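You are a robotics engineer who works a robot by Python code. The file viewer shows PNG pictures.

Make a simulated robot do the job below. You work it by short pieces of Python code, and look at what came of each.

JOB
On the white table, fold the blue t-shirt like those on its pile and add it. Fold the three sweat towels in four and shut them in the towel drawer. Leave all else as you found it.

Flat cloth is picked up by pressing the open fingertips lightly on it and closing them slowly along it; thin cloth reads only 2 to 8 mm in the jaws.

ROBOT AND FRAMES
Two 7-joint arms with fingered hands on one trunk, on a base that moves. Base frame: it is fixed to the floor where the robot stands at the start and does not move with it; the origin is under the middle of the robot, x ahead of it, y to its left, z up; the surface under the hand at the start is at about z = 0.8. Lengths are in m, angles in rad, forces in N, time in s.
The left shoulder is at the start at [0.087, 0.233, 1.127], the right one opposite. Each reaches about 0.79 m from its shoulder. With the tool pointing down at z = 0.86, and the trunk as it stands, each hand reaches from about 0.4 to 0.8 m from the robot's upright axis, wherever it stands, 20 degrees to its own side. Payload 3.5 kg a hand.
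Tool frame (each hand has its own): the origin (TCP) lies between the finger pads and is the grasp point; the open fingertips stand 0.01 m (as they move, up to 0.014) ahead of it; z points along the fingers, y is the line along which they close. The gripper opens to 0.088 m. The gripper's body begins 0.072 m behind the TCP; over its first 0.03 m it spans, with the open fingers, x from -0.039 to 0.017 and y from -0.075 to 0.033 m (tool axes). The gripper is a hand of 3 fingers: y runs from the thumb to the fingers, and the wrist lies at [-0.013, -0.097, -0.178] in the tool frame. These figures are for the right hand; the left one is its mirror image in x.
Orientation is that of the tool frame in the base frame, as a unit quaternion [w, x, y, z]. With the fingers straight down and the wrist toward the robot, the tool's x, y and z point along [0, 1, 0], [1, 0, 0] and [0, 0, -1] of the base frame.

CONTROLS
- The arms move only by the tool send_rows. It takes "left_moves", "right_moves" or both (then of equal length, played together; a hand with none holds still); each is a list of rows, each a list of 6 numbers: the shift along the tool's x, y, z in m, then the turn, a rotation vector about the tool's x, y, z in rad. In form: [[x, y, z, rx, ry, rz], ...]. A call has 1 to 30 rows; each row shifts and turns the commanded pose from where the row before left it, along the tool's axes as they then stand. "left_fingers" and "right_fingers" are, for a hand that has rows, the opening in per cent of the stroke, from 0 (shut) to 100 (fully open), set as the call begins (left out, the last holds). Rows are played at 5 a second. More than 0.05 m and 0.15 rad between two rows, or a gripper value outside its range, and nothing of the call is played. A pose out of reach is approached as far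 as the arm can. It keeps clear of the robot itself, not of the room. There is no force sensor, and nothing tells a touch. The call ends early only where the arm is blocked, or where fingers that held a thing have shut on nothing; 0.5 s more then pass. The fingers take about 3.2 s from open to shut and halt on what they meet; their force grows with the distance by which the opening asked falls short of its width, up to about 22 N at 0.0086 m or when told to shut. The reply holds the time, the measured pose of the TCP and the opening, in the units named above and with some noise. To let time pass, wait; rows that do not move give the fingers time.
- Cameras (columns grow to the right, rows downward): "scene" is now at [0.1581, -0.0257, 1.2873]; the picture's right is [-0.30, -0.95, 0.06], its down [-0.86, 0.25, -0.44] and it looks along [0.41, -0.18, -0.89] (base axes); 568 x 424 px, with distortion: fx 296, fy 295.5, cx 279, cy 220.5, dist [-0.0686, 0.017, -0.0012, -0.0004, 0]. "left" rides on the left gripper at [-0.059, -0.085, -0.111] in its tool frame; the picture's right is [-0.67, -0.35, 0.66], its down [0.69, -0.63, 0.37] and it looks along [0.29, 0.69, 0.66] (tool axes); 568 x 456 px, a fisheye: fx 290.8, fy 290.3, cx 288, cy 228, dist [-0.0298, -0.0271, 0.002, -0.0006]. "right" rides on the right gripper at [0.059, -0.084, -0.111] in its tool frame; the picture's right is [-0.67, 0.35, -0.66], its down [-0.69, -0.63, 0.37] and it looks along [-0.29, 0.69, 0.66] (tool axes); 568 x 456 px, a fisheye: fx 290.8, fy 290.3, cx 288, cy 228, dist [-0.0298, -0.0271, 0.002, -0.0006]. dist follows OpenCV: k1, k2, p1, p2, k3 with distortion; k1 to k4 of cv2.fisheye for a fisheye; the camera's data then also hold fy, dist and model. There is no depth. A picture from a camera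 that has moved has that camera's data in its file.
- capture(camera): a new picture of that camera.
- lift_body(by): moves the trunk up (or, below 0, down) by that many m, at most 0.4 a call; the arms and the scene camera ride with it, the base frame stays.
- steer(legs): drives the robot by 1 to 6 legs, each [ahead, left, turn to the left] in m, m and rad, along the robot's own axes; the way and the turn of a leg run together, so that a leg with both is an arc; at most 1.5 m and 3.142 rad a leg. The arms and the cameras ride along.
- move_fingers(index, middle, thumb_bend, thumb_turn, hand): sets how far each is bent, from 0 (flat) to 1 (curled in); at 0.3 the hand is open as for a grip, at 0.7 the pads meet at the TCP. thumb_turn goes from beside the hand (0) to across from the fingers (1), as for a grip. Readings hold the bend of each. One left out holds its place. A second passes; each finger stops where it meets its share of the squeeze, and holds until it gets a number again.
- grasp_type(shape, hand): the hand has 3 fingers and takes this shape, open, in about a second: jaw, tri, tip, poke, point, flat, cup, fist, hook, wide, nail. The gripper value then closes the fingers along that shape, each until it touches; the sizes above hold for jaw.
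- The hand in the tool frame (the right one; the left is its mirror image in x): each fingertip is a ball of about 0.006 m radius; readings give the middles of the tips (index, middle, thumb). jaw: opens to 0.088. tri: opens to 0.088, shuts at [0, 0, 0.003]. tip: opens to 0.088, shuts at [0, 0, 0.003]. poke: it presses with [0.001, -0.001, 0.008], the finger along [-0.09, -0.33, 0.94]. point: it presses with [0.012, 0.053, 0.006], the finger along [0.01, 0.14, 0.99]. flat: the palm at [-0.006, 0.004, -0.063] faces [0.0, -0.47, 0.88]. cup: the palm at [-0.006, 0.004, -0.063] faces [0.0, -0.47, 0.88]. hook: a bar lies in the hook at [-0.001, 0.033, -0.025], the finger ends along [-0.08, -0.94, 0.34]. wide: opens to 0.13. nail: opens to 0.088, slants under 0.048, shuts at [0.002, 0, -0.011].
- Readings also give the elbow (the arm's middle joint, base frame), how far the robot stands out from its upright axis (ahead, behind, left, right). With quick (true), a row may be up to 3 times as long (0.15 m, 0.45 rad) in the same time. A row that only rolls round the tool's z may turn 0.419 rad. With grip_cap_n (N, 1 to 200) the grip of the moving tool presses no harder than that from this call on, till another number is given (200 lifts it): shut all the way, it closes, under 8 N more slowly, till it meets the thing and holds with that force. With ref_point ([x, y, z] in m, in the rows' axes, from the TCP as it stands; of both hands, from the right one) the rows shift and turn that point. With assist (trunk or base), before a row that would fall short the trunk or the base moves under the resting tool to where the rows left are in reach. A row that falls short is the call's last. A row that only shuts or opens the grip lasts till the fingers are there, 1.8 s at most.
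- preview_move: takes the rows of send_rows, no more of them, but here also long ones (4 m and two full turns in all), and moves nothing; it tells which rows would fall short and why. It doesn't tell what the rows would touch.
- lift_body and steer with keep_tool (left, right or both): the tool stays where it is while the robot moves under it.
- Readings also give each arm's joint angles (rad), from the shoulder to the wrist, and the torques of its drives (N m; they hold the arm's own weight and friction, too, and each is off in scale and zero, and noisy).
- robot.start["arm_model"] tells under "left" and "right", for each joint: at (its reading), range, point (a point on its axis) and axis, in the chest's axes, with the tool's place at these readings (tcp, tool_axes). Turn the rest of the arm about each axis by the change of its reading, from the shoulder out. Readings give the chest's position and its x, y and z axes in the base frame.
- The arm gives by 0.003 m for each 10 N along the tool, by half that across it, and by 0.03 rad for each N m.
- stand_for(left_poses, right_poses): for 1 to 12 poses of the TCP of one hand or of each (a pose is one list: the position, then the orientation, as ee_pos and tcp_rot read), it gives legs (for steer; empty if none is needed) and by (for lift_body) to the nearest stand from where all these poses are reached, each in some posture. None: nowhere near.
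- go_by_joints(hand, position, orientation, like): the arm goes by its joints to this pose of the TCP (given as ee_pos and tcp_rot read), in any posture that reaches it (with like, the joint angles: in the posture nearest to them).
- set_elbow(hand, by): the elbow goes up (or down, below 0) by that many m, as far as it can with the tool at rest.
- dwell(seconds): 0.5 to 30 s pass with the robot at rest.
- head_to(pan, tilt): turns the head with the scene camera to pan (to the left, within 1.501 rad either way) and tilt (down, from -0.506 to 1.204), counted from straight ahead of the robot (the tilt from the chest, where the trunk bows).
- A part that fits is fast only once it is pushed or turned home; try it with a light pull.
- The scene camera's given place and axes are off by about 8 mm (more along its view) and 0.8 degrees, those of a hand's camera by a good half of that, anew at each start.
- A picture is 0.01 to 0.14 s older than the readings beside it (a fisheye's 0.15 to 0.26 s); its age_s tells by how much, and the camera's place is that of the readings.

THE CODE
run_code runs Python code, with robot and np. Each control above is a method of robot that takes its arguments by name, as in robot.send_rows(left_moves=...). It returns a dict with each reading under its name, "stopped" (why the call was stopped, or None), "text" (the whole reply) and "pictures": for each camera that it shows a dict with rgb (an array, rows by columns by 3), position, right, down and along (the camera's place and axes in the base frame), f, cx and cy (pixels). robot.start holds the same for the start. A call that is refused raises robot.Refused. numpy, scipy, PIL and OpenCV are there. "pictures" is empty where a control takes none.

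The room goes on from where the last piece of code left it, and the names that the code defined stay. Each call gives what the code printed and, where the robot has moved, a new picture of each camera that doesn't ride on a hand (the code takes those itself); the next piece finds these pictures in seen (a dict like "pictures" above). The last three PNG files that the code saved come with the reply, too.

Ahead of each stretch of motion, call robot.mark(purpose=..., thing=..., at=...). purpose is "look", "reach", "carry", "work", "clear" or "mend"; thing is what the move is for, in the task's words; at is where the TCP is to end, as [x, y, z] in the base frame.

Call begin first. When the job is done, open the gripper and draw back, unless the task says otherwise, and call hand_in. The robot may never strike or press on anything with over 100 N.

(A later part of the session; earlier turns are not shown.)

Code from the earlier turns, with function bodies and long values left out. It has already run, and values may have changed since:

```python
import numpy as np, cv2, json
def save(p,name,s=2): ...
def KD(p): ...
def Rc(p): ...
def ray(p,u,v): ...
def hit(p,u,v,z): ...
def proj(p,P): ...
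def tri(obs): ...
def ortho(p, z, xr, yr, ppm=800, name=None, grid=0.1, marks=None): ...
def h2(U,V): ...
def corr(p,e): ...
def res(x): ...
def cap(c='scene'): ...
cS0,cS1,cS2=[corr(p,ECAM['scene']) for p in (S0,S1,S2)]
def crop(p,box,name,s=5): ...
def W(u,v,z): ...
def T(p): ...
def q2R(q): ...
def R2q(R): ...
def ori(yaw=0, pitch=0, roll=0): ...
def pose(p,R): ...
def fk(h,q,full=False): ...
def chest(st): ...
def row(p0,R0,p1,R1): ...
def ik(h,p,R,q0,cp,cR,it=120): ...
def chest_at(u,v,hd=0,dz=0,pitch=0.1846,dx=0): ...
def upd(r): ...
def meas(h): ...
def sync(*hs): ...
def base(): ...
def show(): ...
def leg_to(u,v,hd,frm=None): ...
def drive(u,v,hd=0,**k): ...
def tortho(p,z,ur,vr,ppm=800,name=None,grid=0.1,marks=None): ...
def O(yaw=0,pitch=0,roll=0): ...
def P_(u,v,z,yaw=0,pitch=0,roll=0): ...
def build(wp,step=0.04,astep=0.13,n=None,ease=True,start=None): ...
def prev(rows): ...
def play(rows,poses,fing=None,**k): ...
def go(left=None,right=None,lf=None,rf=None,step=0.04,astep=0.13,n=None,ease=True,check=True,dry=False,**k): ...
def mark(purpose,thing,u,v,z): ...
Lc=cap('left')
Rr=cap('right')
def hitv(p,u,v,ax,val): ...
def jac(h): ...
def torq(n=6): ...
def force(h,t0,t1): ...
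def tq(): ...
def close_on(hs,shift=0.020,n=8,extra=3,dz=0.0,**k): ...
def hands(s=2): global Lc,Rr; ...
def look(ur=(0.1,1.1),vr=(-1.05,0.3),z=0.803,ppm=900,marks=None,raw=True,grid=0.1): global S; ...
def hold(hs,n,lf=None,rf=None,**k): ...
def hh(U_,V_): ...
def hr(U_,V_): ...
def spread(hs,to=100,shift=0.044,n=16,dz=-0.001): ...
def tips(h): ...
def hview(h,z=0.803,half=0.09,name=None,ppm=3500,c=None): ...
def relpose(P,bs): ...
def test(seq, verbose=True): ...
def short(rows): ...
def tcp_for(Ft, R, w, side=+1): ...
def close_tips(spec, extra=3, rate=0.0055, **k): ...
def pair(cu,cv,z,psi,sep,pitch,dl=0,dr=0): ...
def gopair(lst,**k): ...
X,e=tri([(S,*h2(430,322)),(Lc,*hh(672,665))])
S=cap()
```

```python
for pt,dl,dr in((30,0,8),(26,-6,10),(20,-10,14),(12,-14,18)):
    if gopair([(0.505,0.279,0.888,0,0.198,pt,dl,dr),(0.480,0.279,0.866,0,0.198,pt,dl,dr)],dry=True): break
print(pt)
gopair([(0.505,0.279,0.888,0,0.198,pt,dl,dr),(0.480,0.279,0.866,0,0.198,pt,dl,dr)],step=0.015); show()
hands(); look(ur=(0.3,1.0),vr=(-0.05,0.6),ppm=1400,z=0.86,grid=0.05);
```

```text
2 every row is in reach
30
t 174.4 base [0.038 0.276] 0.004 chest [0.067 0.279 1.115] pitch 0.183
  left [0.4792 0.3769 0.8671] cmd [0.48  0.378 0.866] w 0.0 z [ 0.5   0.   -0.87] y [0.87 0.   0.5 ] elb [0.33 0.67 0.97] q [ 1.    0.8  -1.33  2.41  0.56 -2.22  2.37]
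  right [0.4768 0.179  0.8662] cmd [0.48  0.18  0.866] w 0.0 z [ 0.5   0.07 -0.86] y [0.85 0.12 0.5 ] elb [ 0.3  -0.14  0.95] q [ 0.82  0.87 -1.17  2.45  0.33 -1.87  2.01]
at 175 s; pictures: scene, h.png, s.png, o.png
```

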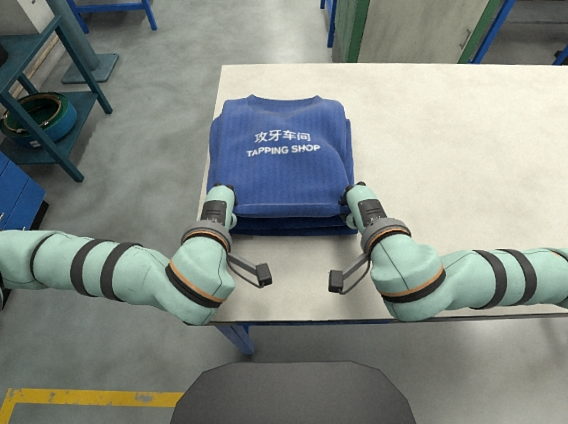

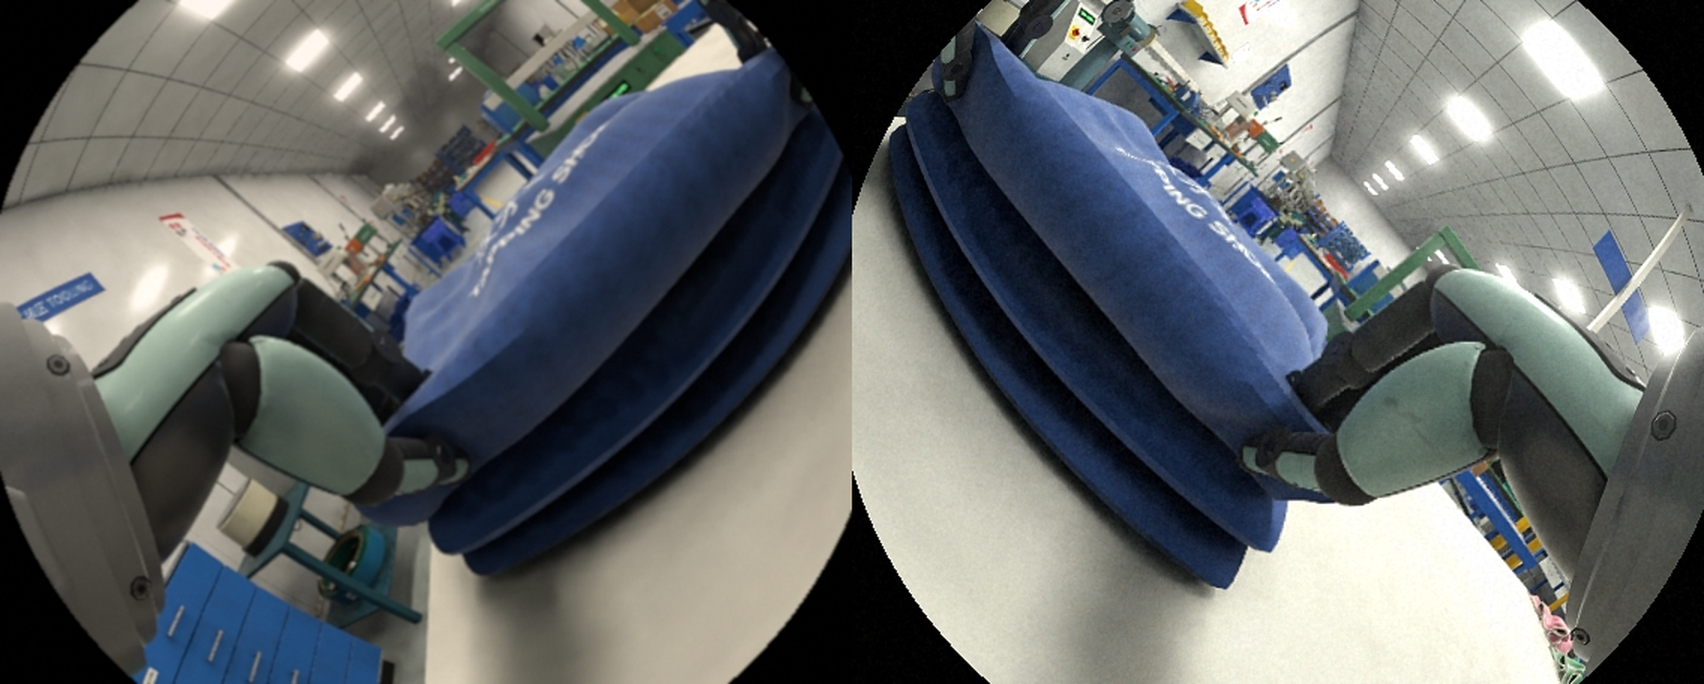

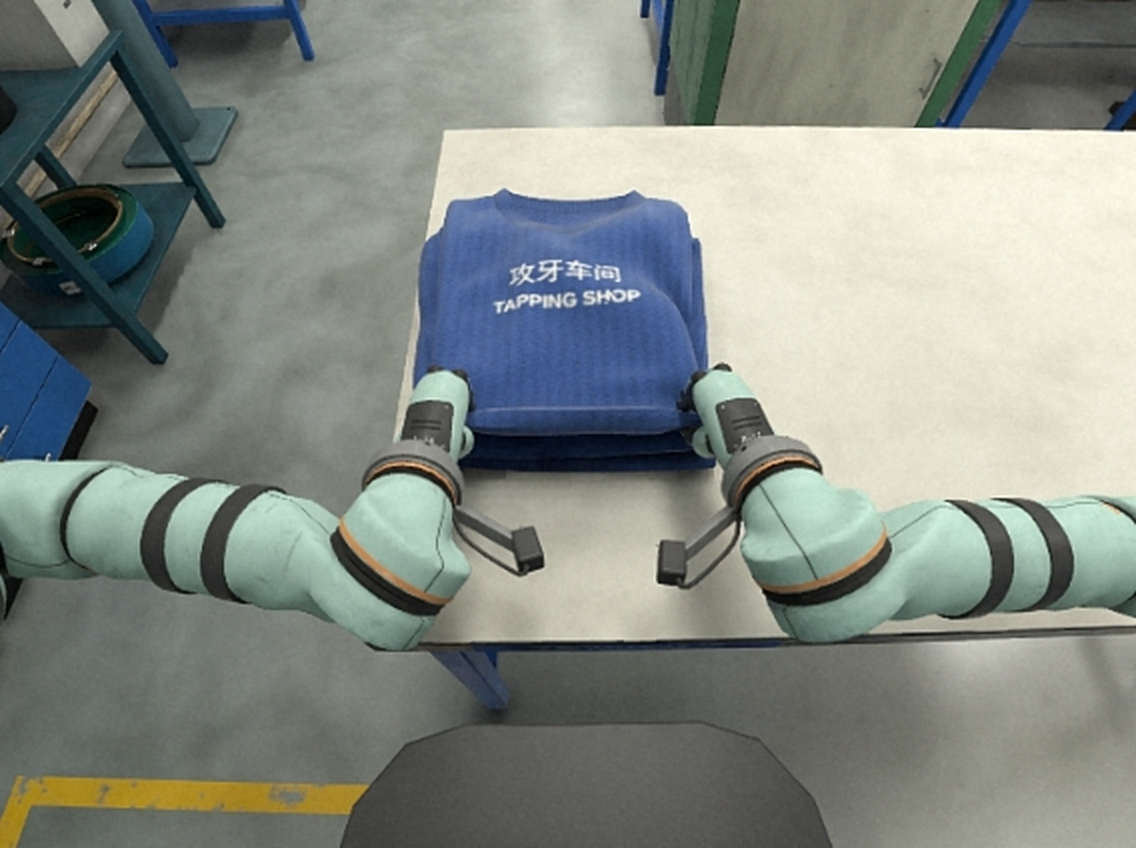

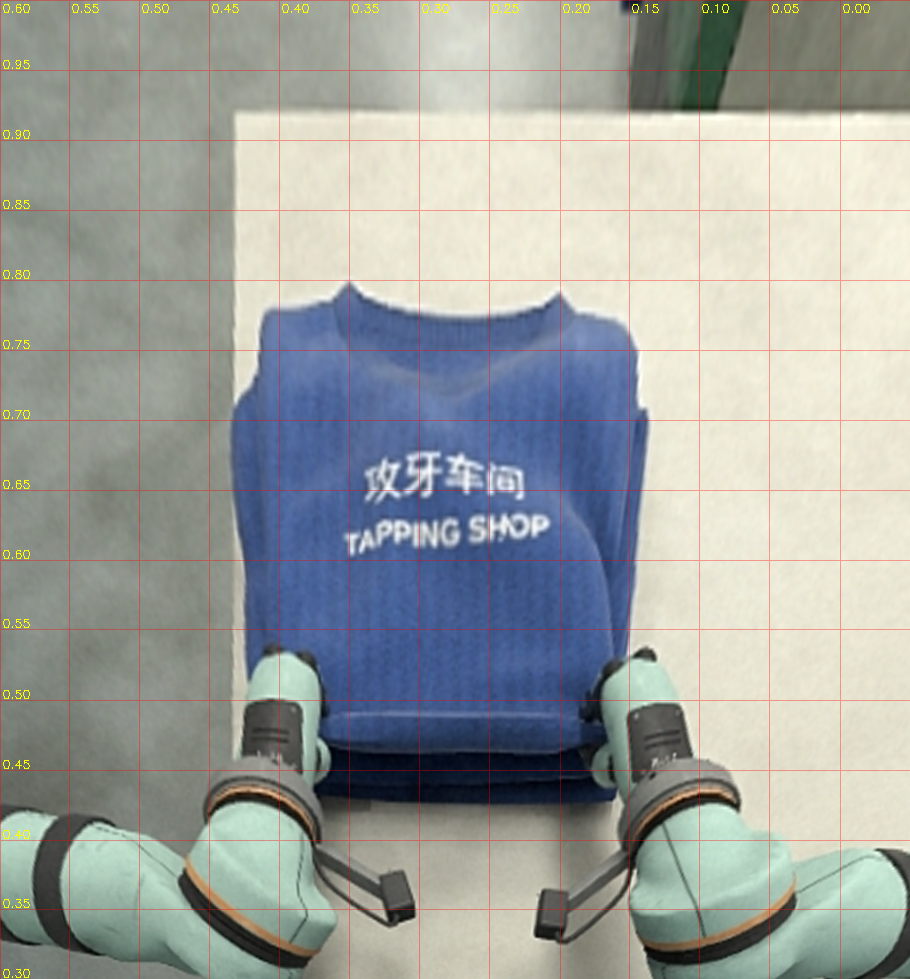

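```python
mark('clear','folded blue t-shirt on its pile',0.50,0.279,0.97)
gopair([(0.473,0.279,0.868,0,0.198,26,0,8)],n=9,ease=False,lf=62,rf=62)
Lw=[P_(0.470,0.385,0.905,-6,18),P_(0.48,0.46,0.97,-35,0)]; Rw=[P_(0.470,0.172,0.905,12,18),P_(0.50,0.02,0.96,35,0)]
go(left=Lw,right=Rw,step=0.03); show()
hands(); look(ur=(0.3,1.0),vr=(-0.05,0.6),ppm=1400,z=0.86,grid=0.05);
```

```text
t 179.8 base [0.038 0.277] 0.004 chest [0.066 0.279 1.116] pitch 0.182
  left [0.4784 0.4596 0.9707] cmd [0.48 0.46 0.97] w 0.0544 z [ 0. -0. -1.] y [ 0.82 -0.57  0.  ] elb [0.29 0.74 0.99] q [ 0.79  0.97 -0.24  2.32  1.77 -1.95  1.1 ]
  right [0.496  0.02   0.9592] cmd [0.5  0.02 0.96] w 0.053 z [ 0.  0. -1.] y [0.82 0.57 0.  ] elb [ 0.26 -0.14  0.92] q [ 0.6   0.69  0.19  2.2   1.94 -2.37  0.92]
at 180 s; pictures: scene, h.png, s.png, o.png
```

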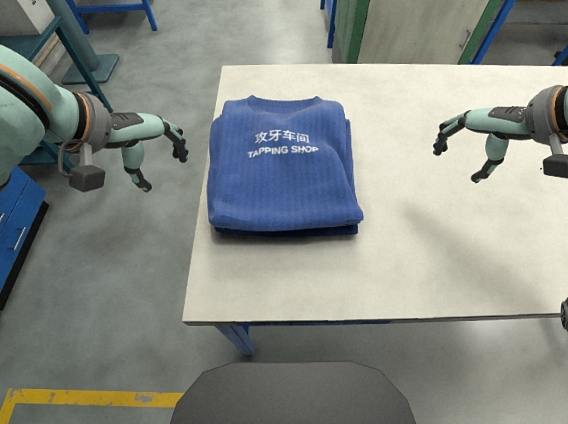

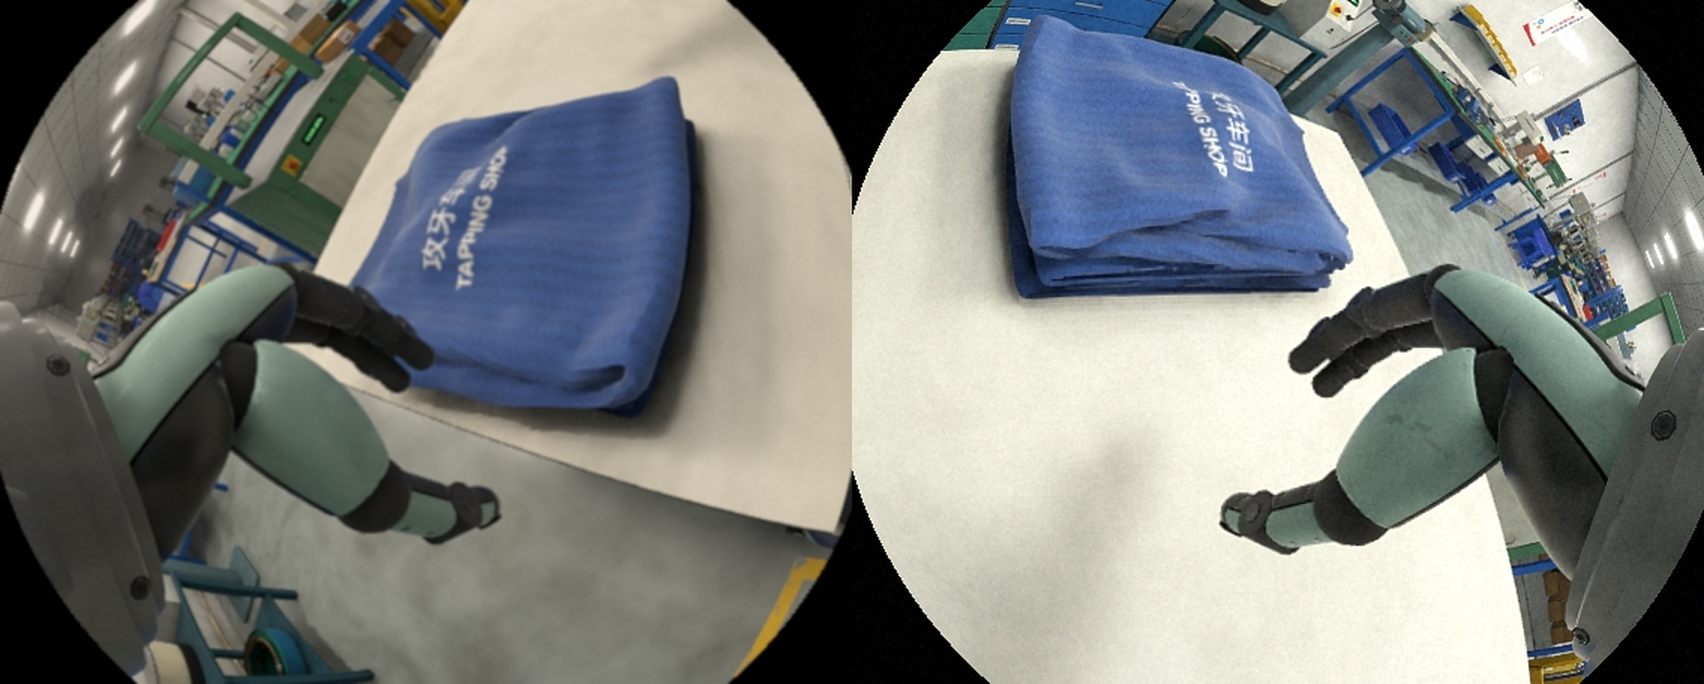

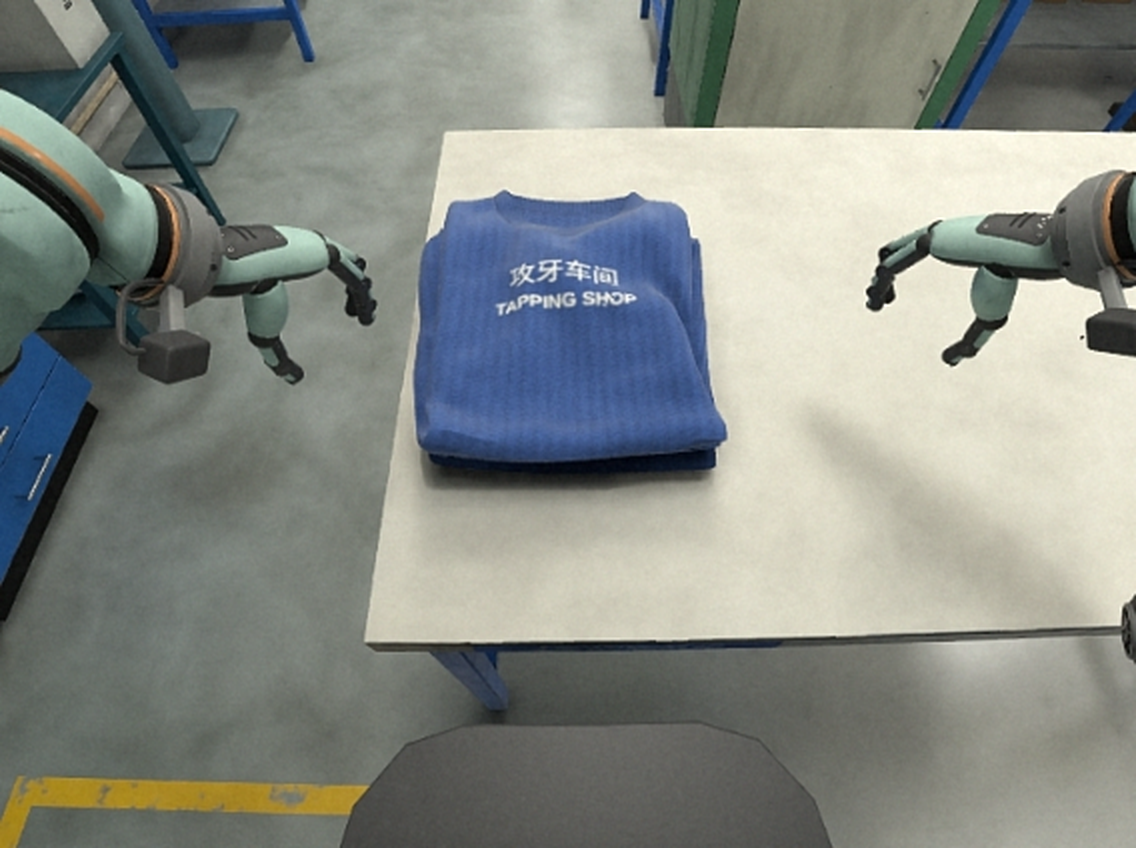

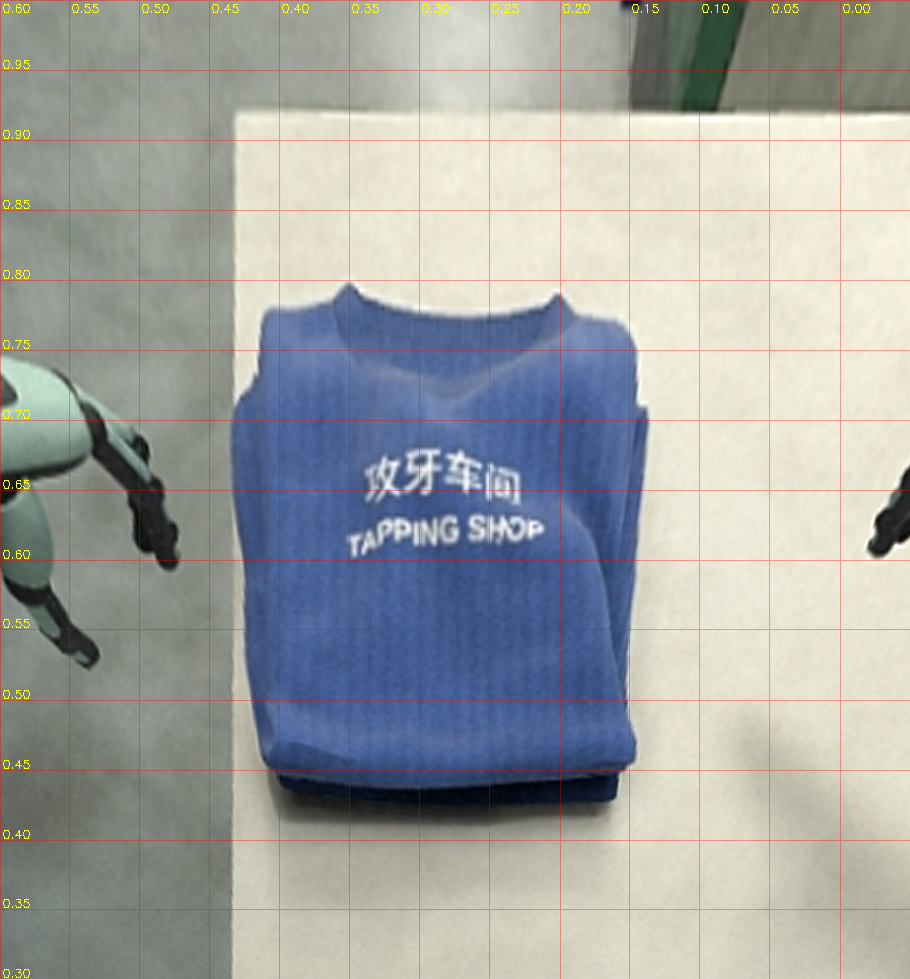

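```python
crop(Rr,(90,0,350,220),'c1.png',5); crop(Lc,(220,40,480,290),'c2.png',4)
for nm,s_,l_,r_ in [('P of SHOP',(635,298),(505,152),(1224,177)),('T',(497,305),(461,287),None),('nr corner',(724,432),(672,78),(1030,250)),('nl corner',(421,443),(636,402),(1040,18)),('jian',(615,272),(468,176),(1247,170))]:
    ob=[(S,*h2(*s_)),(Lc,*hh(*l_))]+([(Rr,*hr(*r_))] if r_ else [])
    X,e=tri(ob); print(nm,T(X).round(3),np.round(e,4))
```

```text
P of SHOP [0.615 0.215 0.867] [0.0011 0.0016 0.0013]
T [0.617 0.351 0.857] [0.001 0.001]
nr corner [0.455 0.149 0.866] [0.0037 0.0007 0.0042]
nl corner [0.454 0.411 0.866] [0.0035 0.0048 0.0046]
jian [0.655 0.233 0.863] [0.0027 0.0016 0.0015]
at 180 s; pictures: c1.png, c2.png
```

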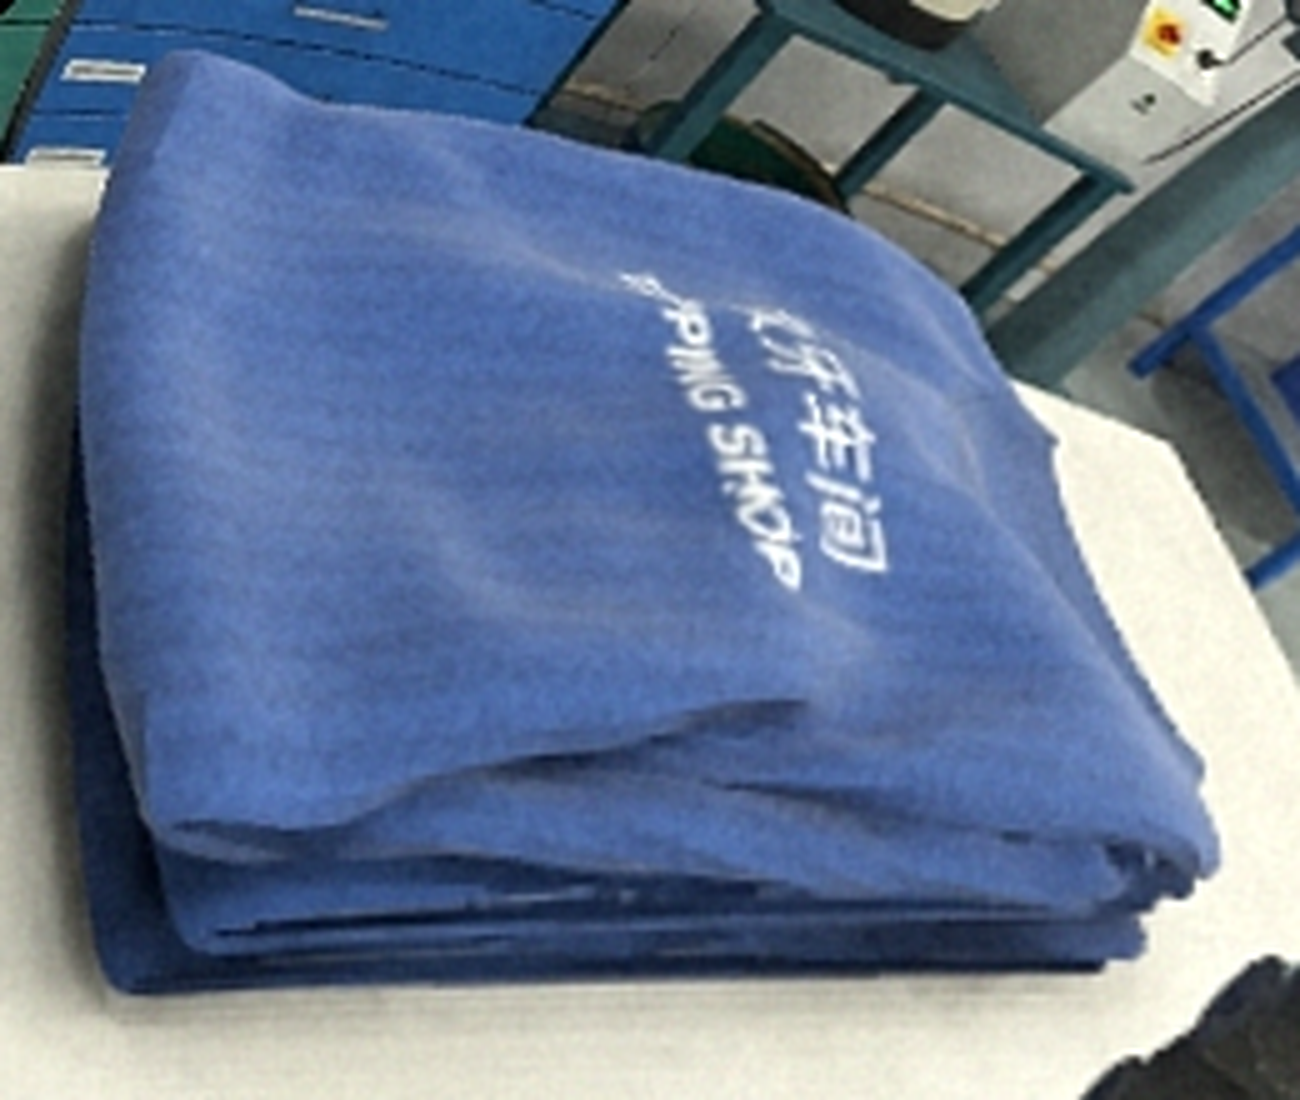

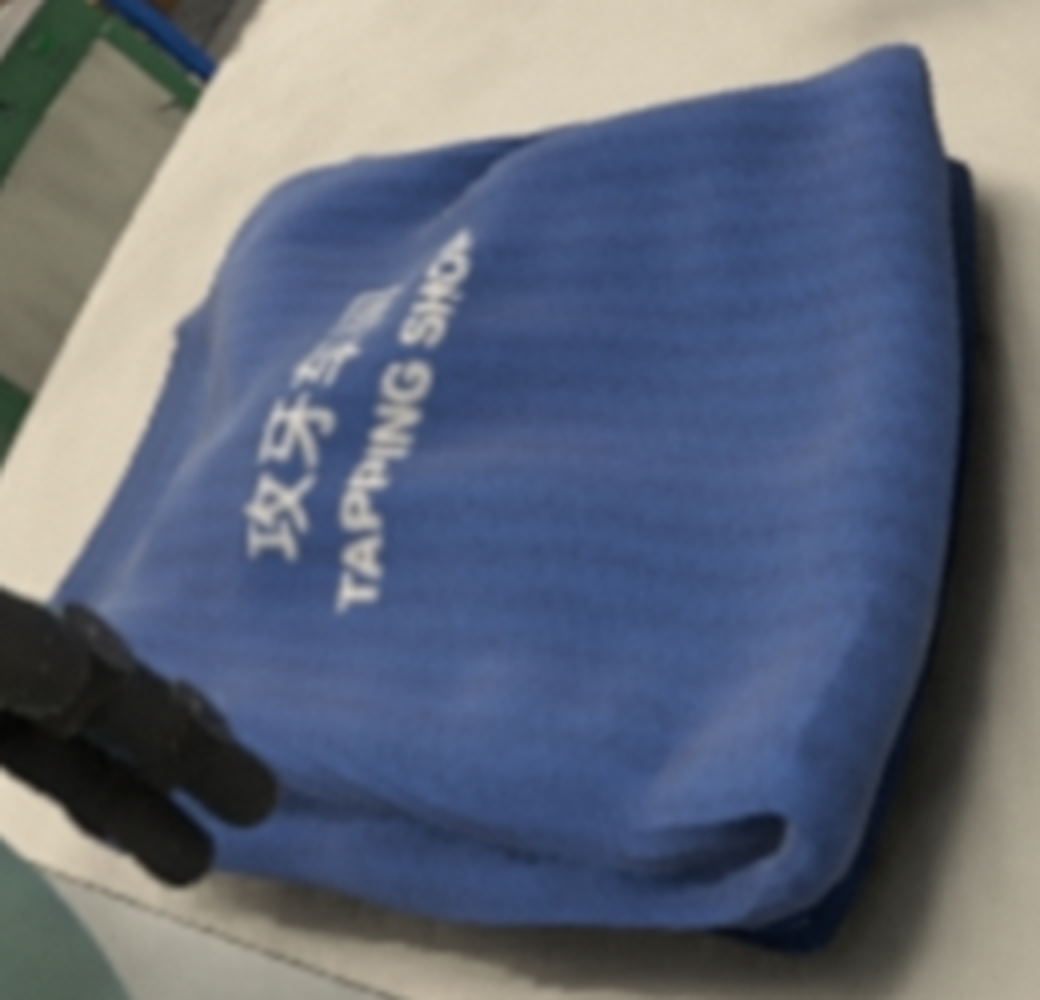

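```python
tortho(cS2,0.0,(-1.2,1.8),(-3.0,0.0),330,'o.png',0.25)
print(T(ray(cS2,*h2(1125,460))),T(cS2['position']))
```

```text
[-0.3673 -0.8162 -0.446 ] [ 0.1388 -0.0935  1.3113]
at 180 s; pictures: o.png
```

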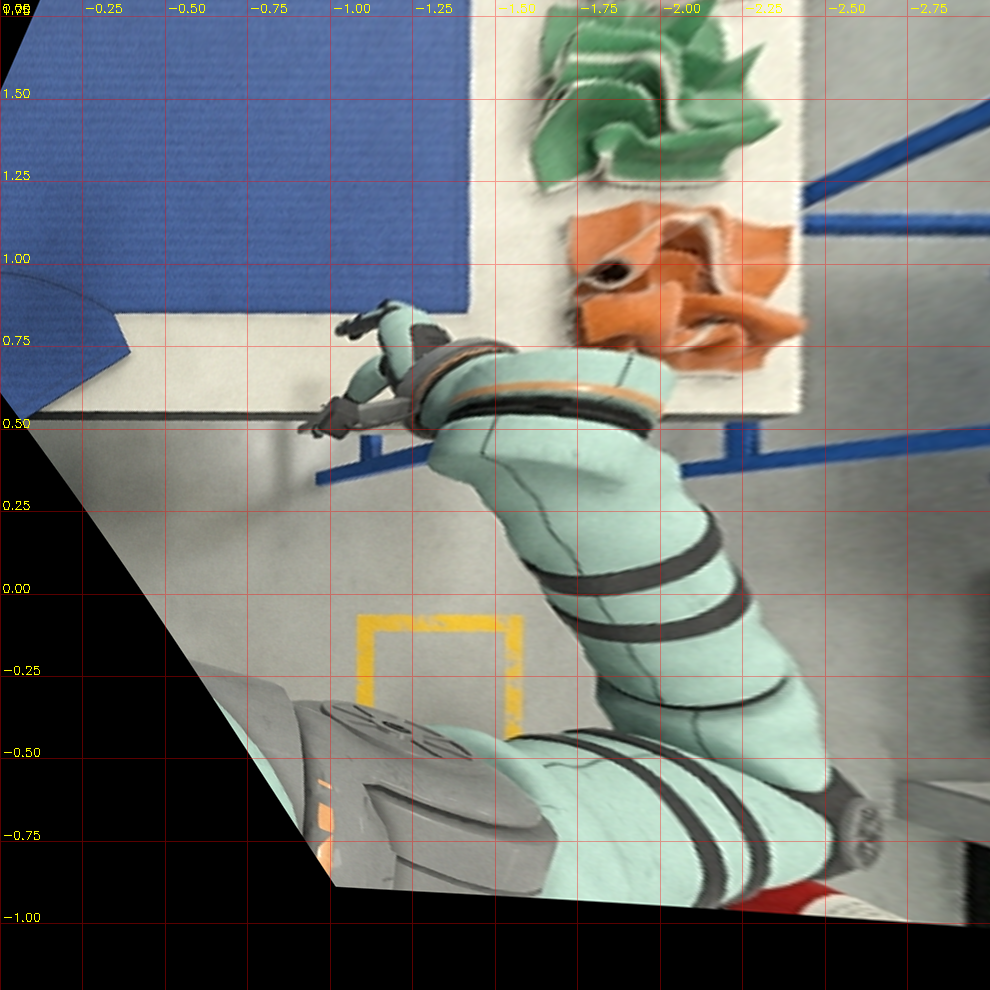

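```python
mark('reach','sweat towels',0.48,-0.80,0.96)
drive(0.025,-0.72,0); show()
upd(robot.head_to(pan=-0.1,tilt=0.8))
hands(); look(ur=(0.25,1.05),vr=(-1.08,-0.55),ppm=1500,z=0.815,grid=0.05);
```

```text
t 185.1 base [ 0.018 -0.713] -0.01 chest [ 0.048 -0.712  1.116] pitch 0.182
  left [ 0.4628 -0.5375  0.9705] cmd [ 0.4628 -0.5375  0.9705] w 0.0544 z [ 0. -0. -1.] y [ 0.81 -0.58  0.  ] elb [ 0.28 -0.26  0.99] q [ 0.79  0.97 -0.24  2.32  1.77 -1.95  1.1 ]
  right [ 0.4744 -0.9773  0.9594] cmd [ 0.4744 -0.9773  0.9594] w 0.053 z [ 0.  0. -1.] y [0.83 0.56 0.  ] elb [ 0.24 -1.13  0.92] q [ 0.6   0.69  0.19  2.2   1.94 -2.37  0.92]
at 186 s; pictures: scene, h.png, s.png, o.png
```

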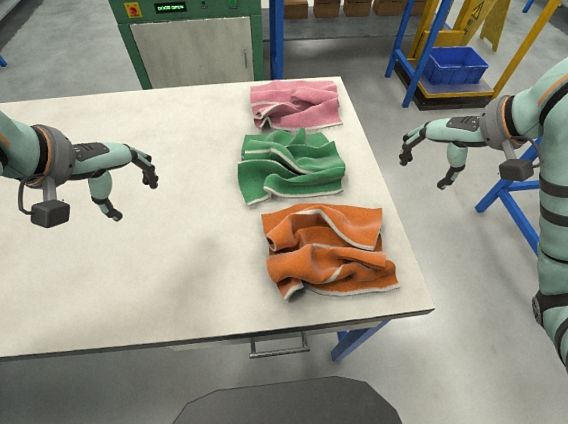

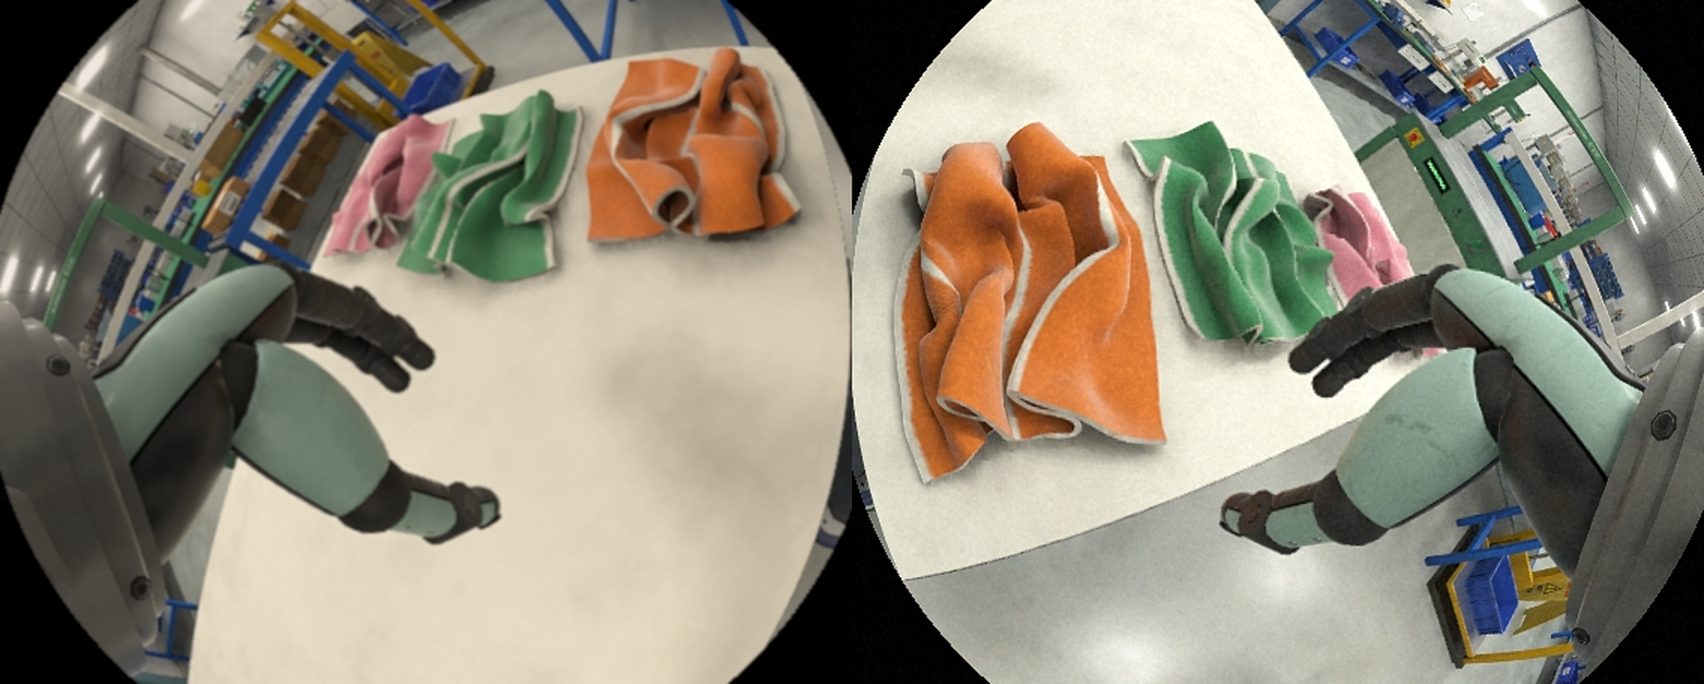

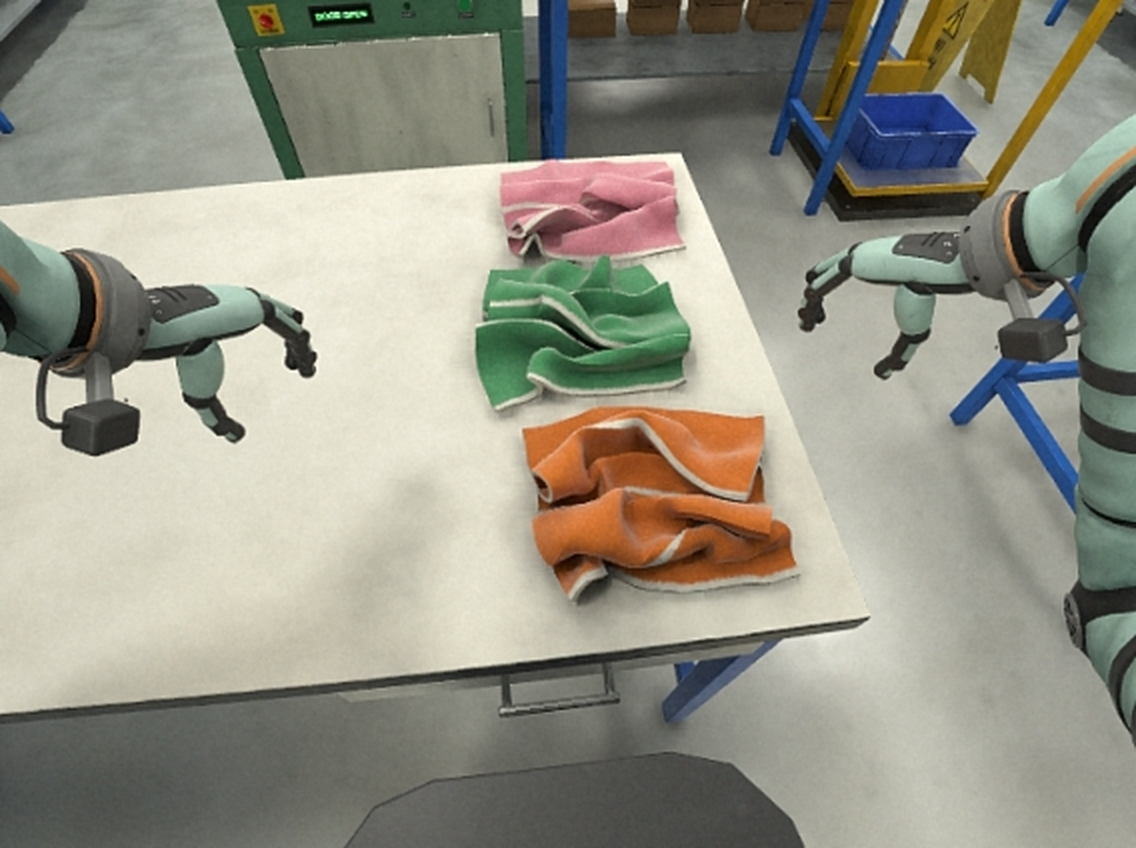

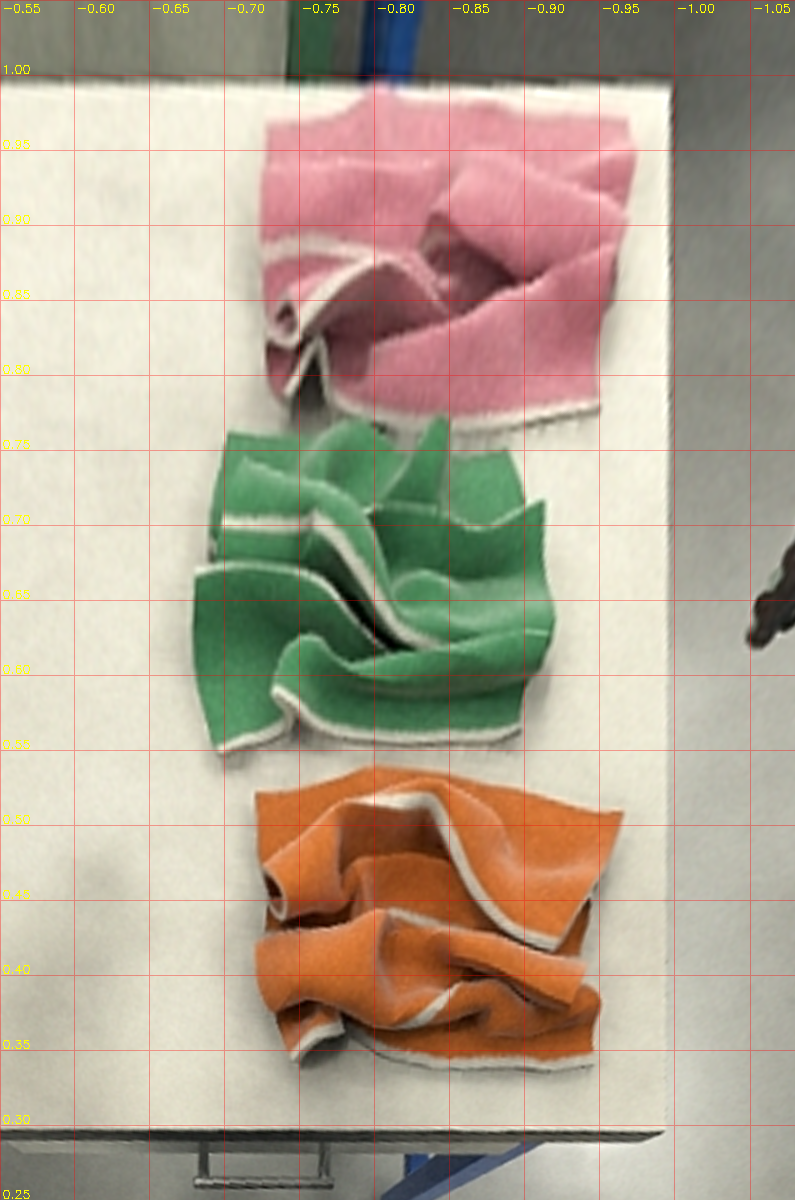

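```python
crop(S,(245,190,415,315),'c1.png',7); crop(Rr,(10,70,230,335),'c2.png',4); crop(Lc,(370,20,550,175),'c3.png',6)
for nm,s_,l_,r_ in [('or nl',(571,598),(801,207),(904,170)),('or nr',(799,573),None,(927,483)),('or fl',(523,430),(588,239),(1104,157)),('or fr',(764,417),(628,61),(1166,442)),('gr nl',(496,409),(555,266),(1124,142)),('gr nr',(686,381),(583,107),(1200,343)),('arch',(604,568),(776,172),None)]:
    ob=[(S,*h2(*s_))]+([(Lc,*hh(*l_))] if l_ else [])+([(Rr,*hr(*r_))] if r_ else [])
    X,e=tri(ob); print(nm,T(X).round(3),np.round(e,4))
```

```text
or nl [ 0.341 -0.746  0.824] [0.0007 0.0017 0.0011]
or nr [ 0.346 -0.952  0.801] [0.0004 0.0004]
or fl [ 0.525 -0.721  0.809] [0.0011 0.0004 0.0015]
or fr [ 0.507 -0.966  0.817] [0.0017 0.0015 0.0002]
gr nl [ 0.553 -0.696  0.808] [0.0013 0.0013 0.0001]
gr nr [ 0.566 -0.901  0.809] [0.0013 0.0018 0.0015]
arch [ 0.359 -0.775  0.829] [0.0025 0.0025]
at 186 s; pictures: c1.png, c2.png, c3.png
```

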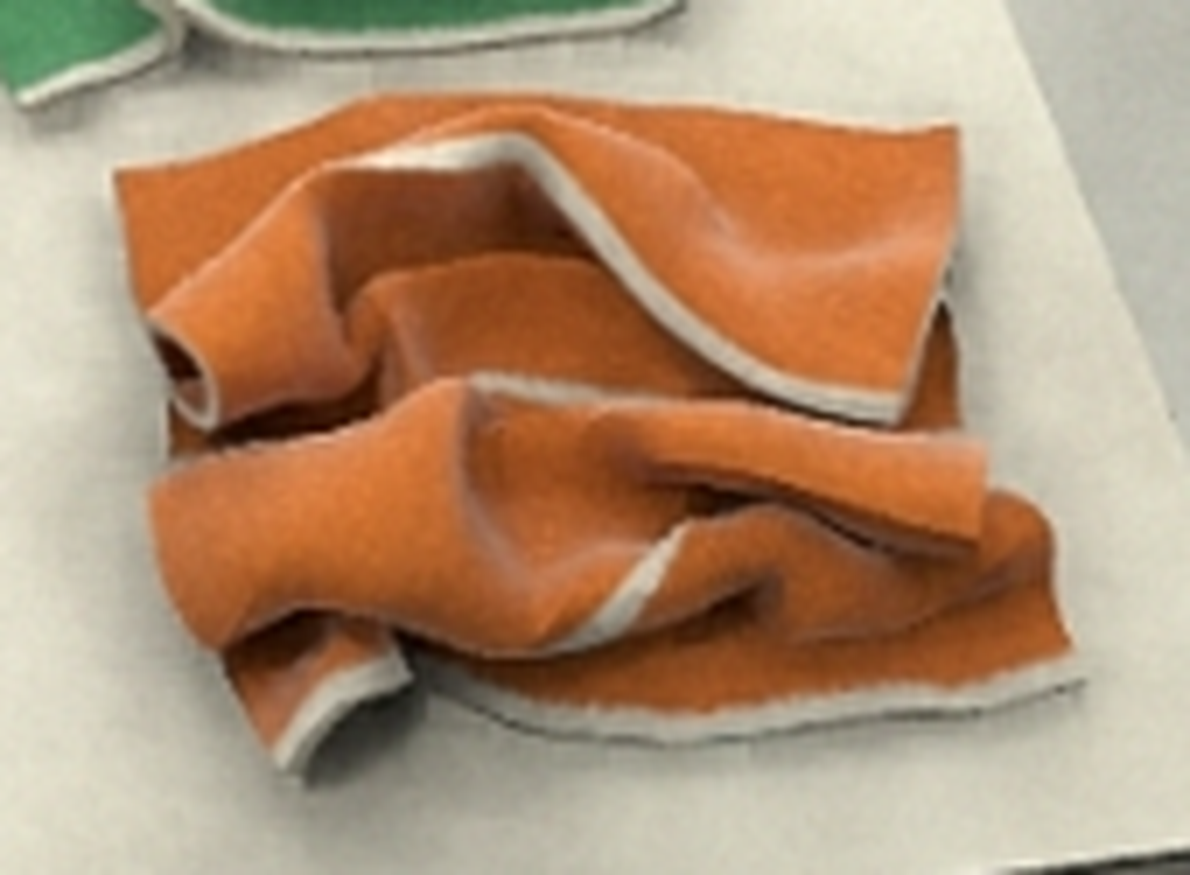

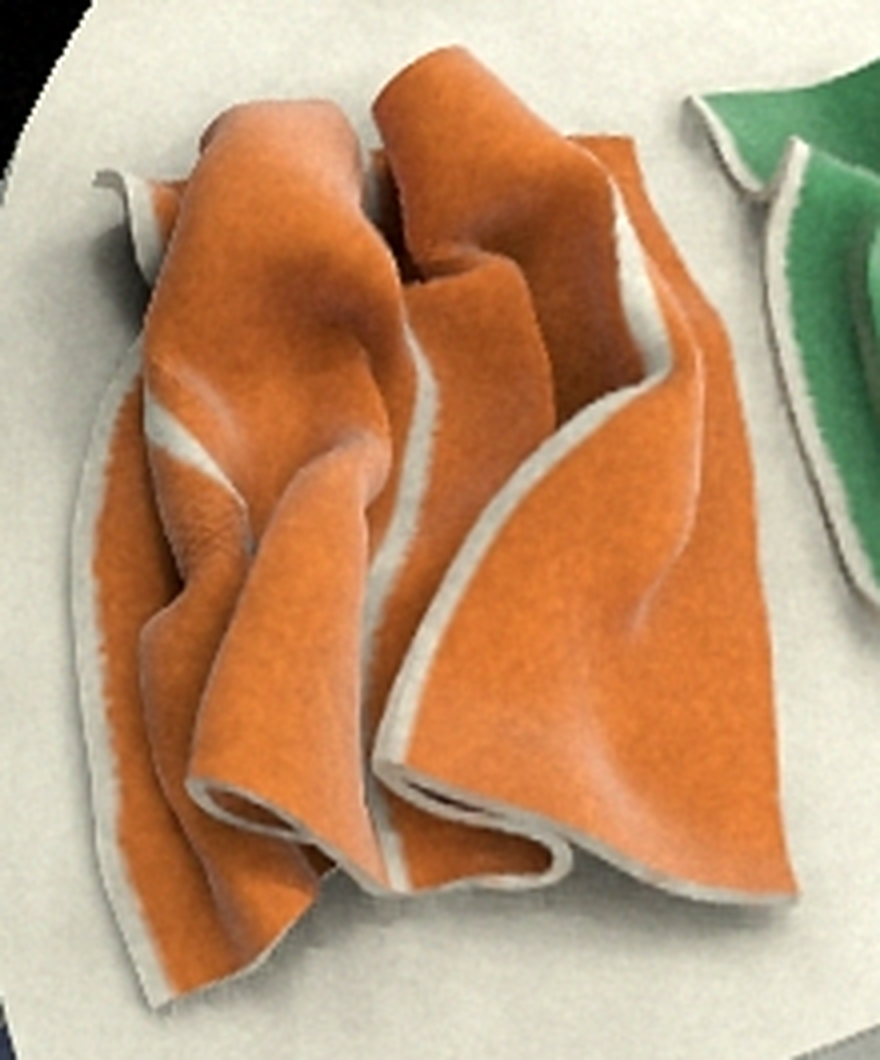

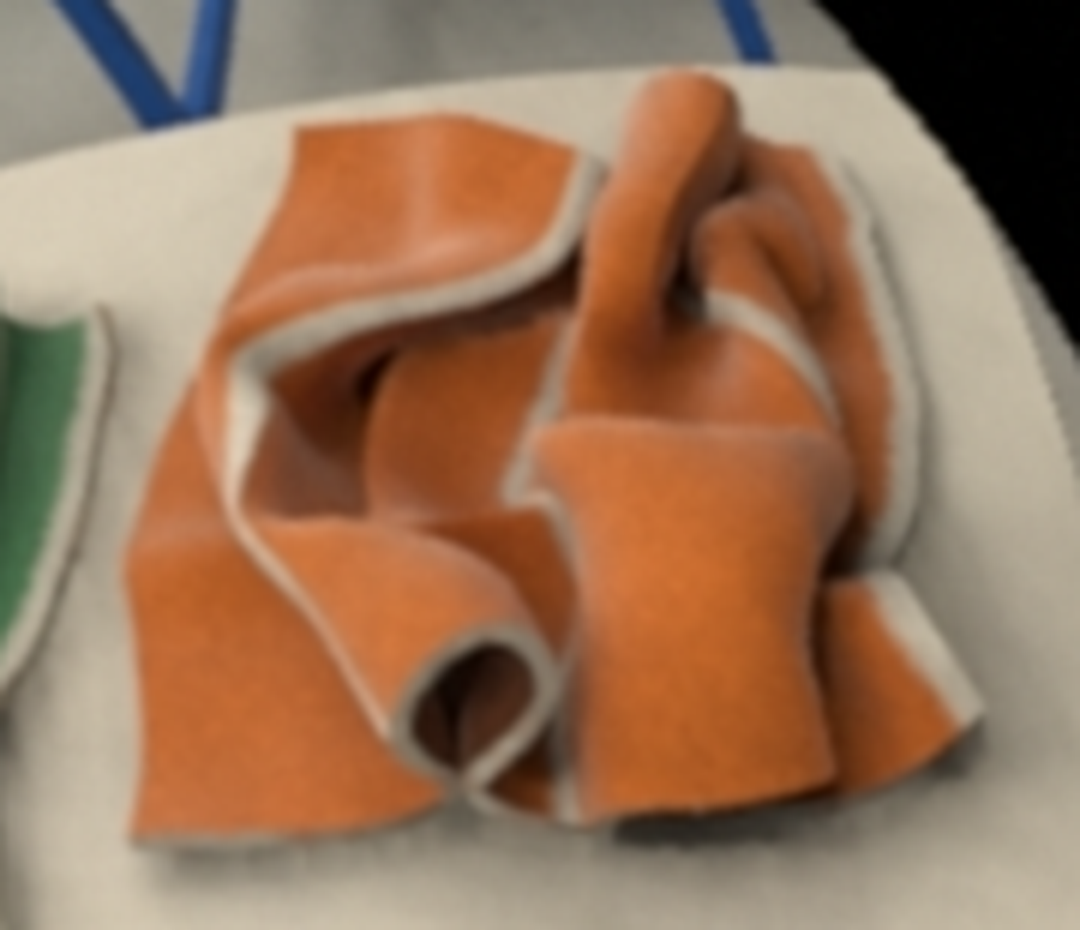

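```python
mark('reach','orange sweat towel, near corners',0.355,-0.845,0.83)
drive(-0.12,-0.835,0)
Lw=[P_(0.33,-0.73,0.885,-5,25),P_(0.322,-0.758,0.835,5,40)]; Rw=[P_(0.345,-0.98,0.885,12,5),P_(0.353,-0.936,0.835,0,7)]
go(left=Lw,right=Rw,lf=36,rf=33); show()
hands(); hview('left',0.824,half=0.07,c=(0.355,-0.755)); hview('right',0.804,half=0.07);
```

```text
t 191.1 base [-0.115 -0.838] 0.002 chest [-0.092 -0.835  1.116] pitch 0.181
  left [ 0.3227 -0.7573  0.8346] cmd [ 0.322 -0.758  0.835] w 0.0307 z [ 0.64  0.06 -0.77] y [0.77 0.07 0.64] elb [ 0.05 -0.49  0.84] q [ 0.44  0.46 -1.02  2.21 -0.26 -1.81  1.77]
  right [ 0.3538 -0.936   0.8352] cmd [ 0.353 -0.936  0.835] w 0.0286 z [ 0.12 -0.   -0.99] y [ 0.99 -0.    0.12] elb [ 0.07 -1.12  0.84] q [ 0.49  0.24 -0.47  2.17  0.61 -2.09  1.34]
at 191 s; pictures: scene, h.png, l.png, r.png
```

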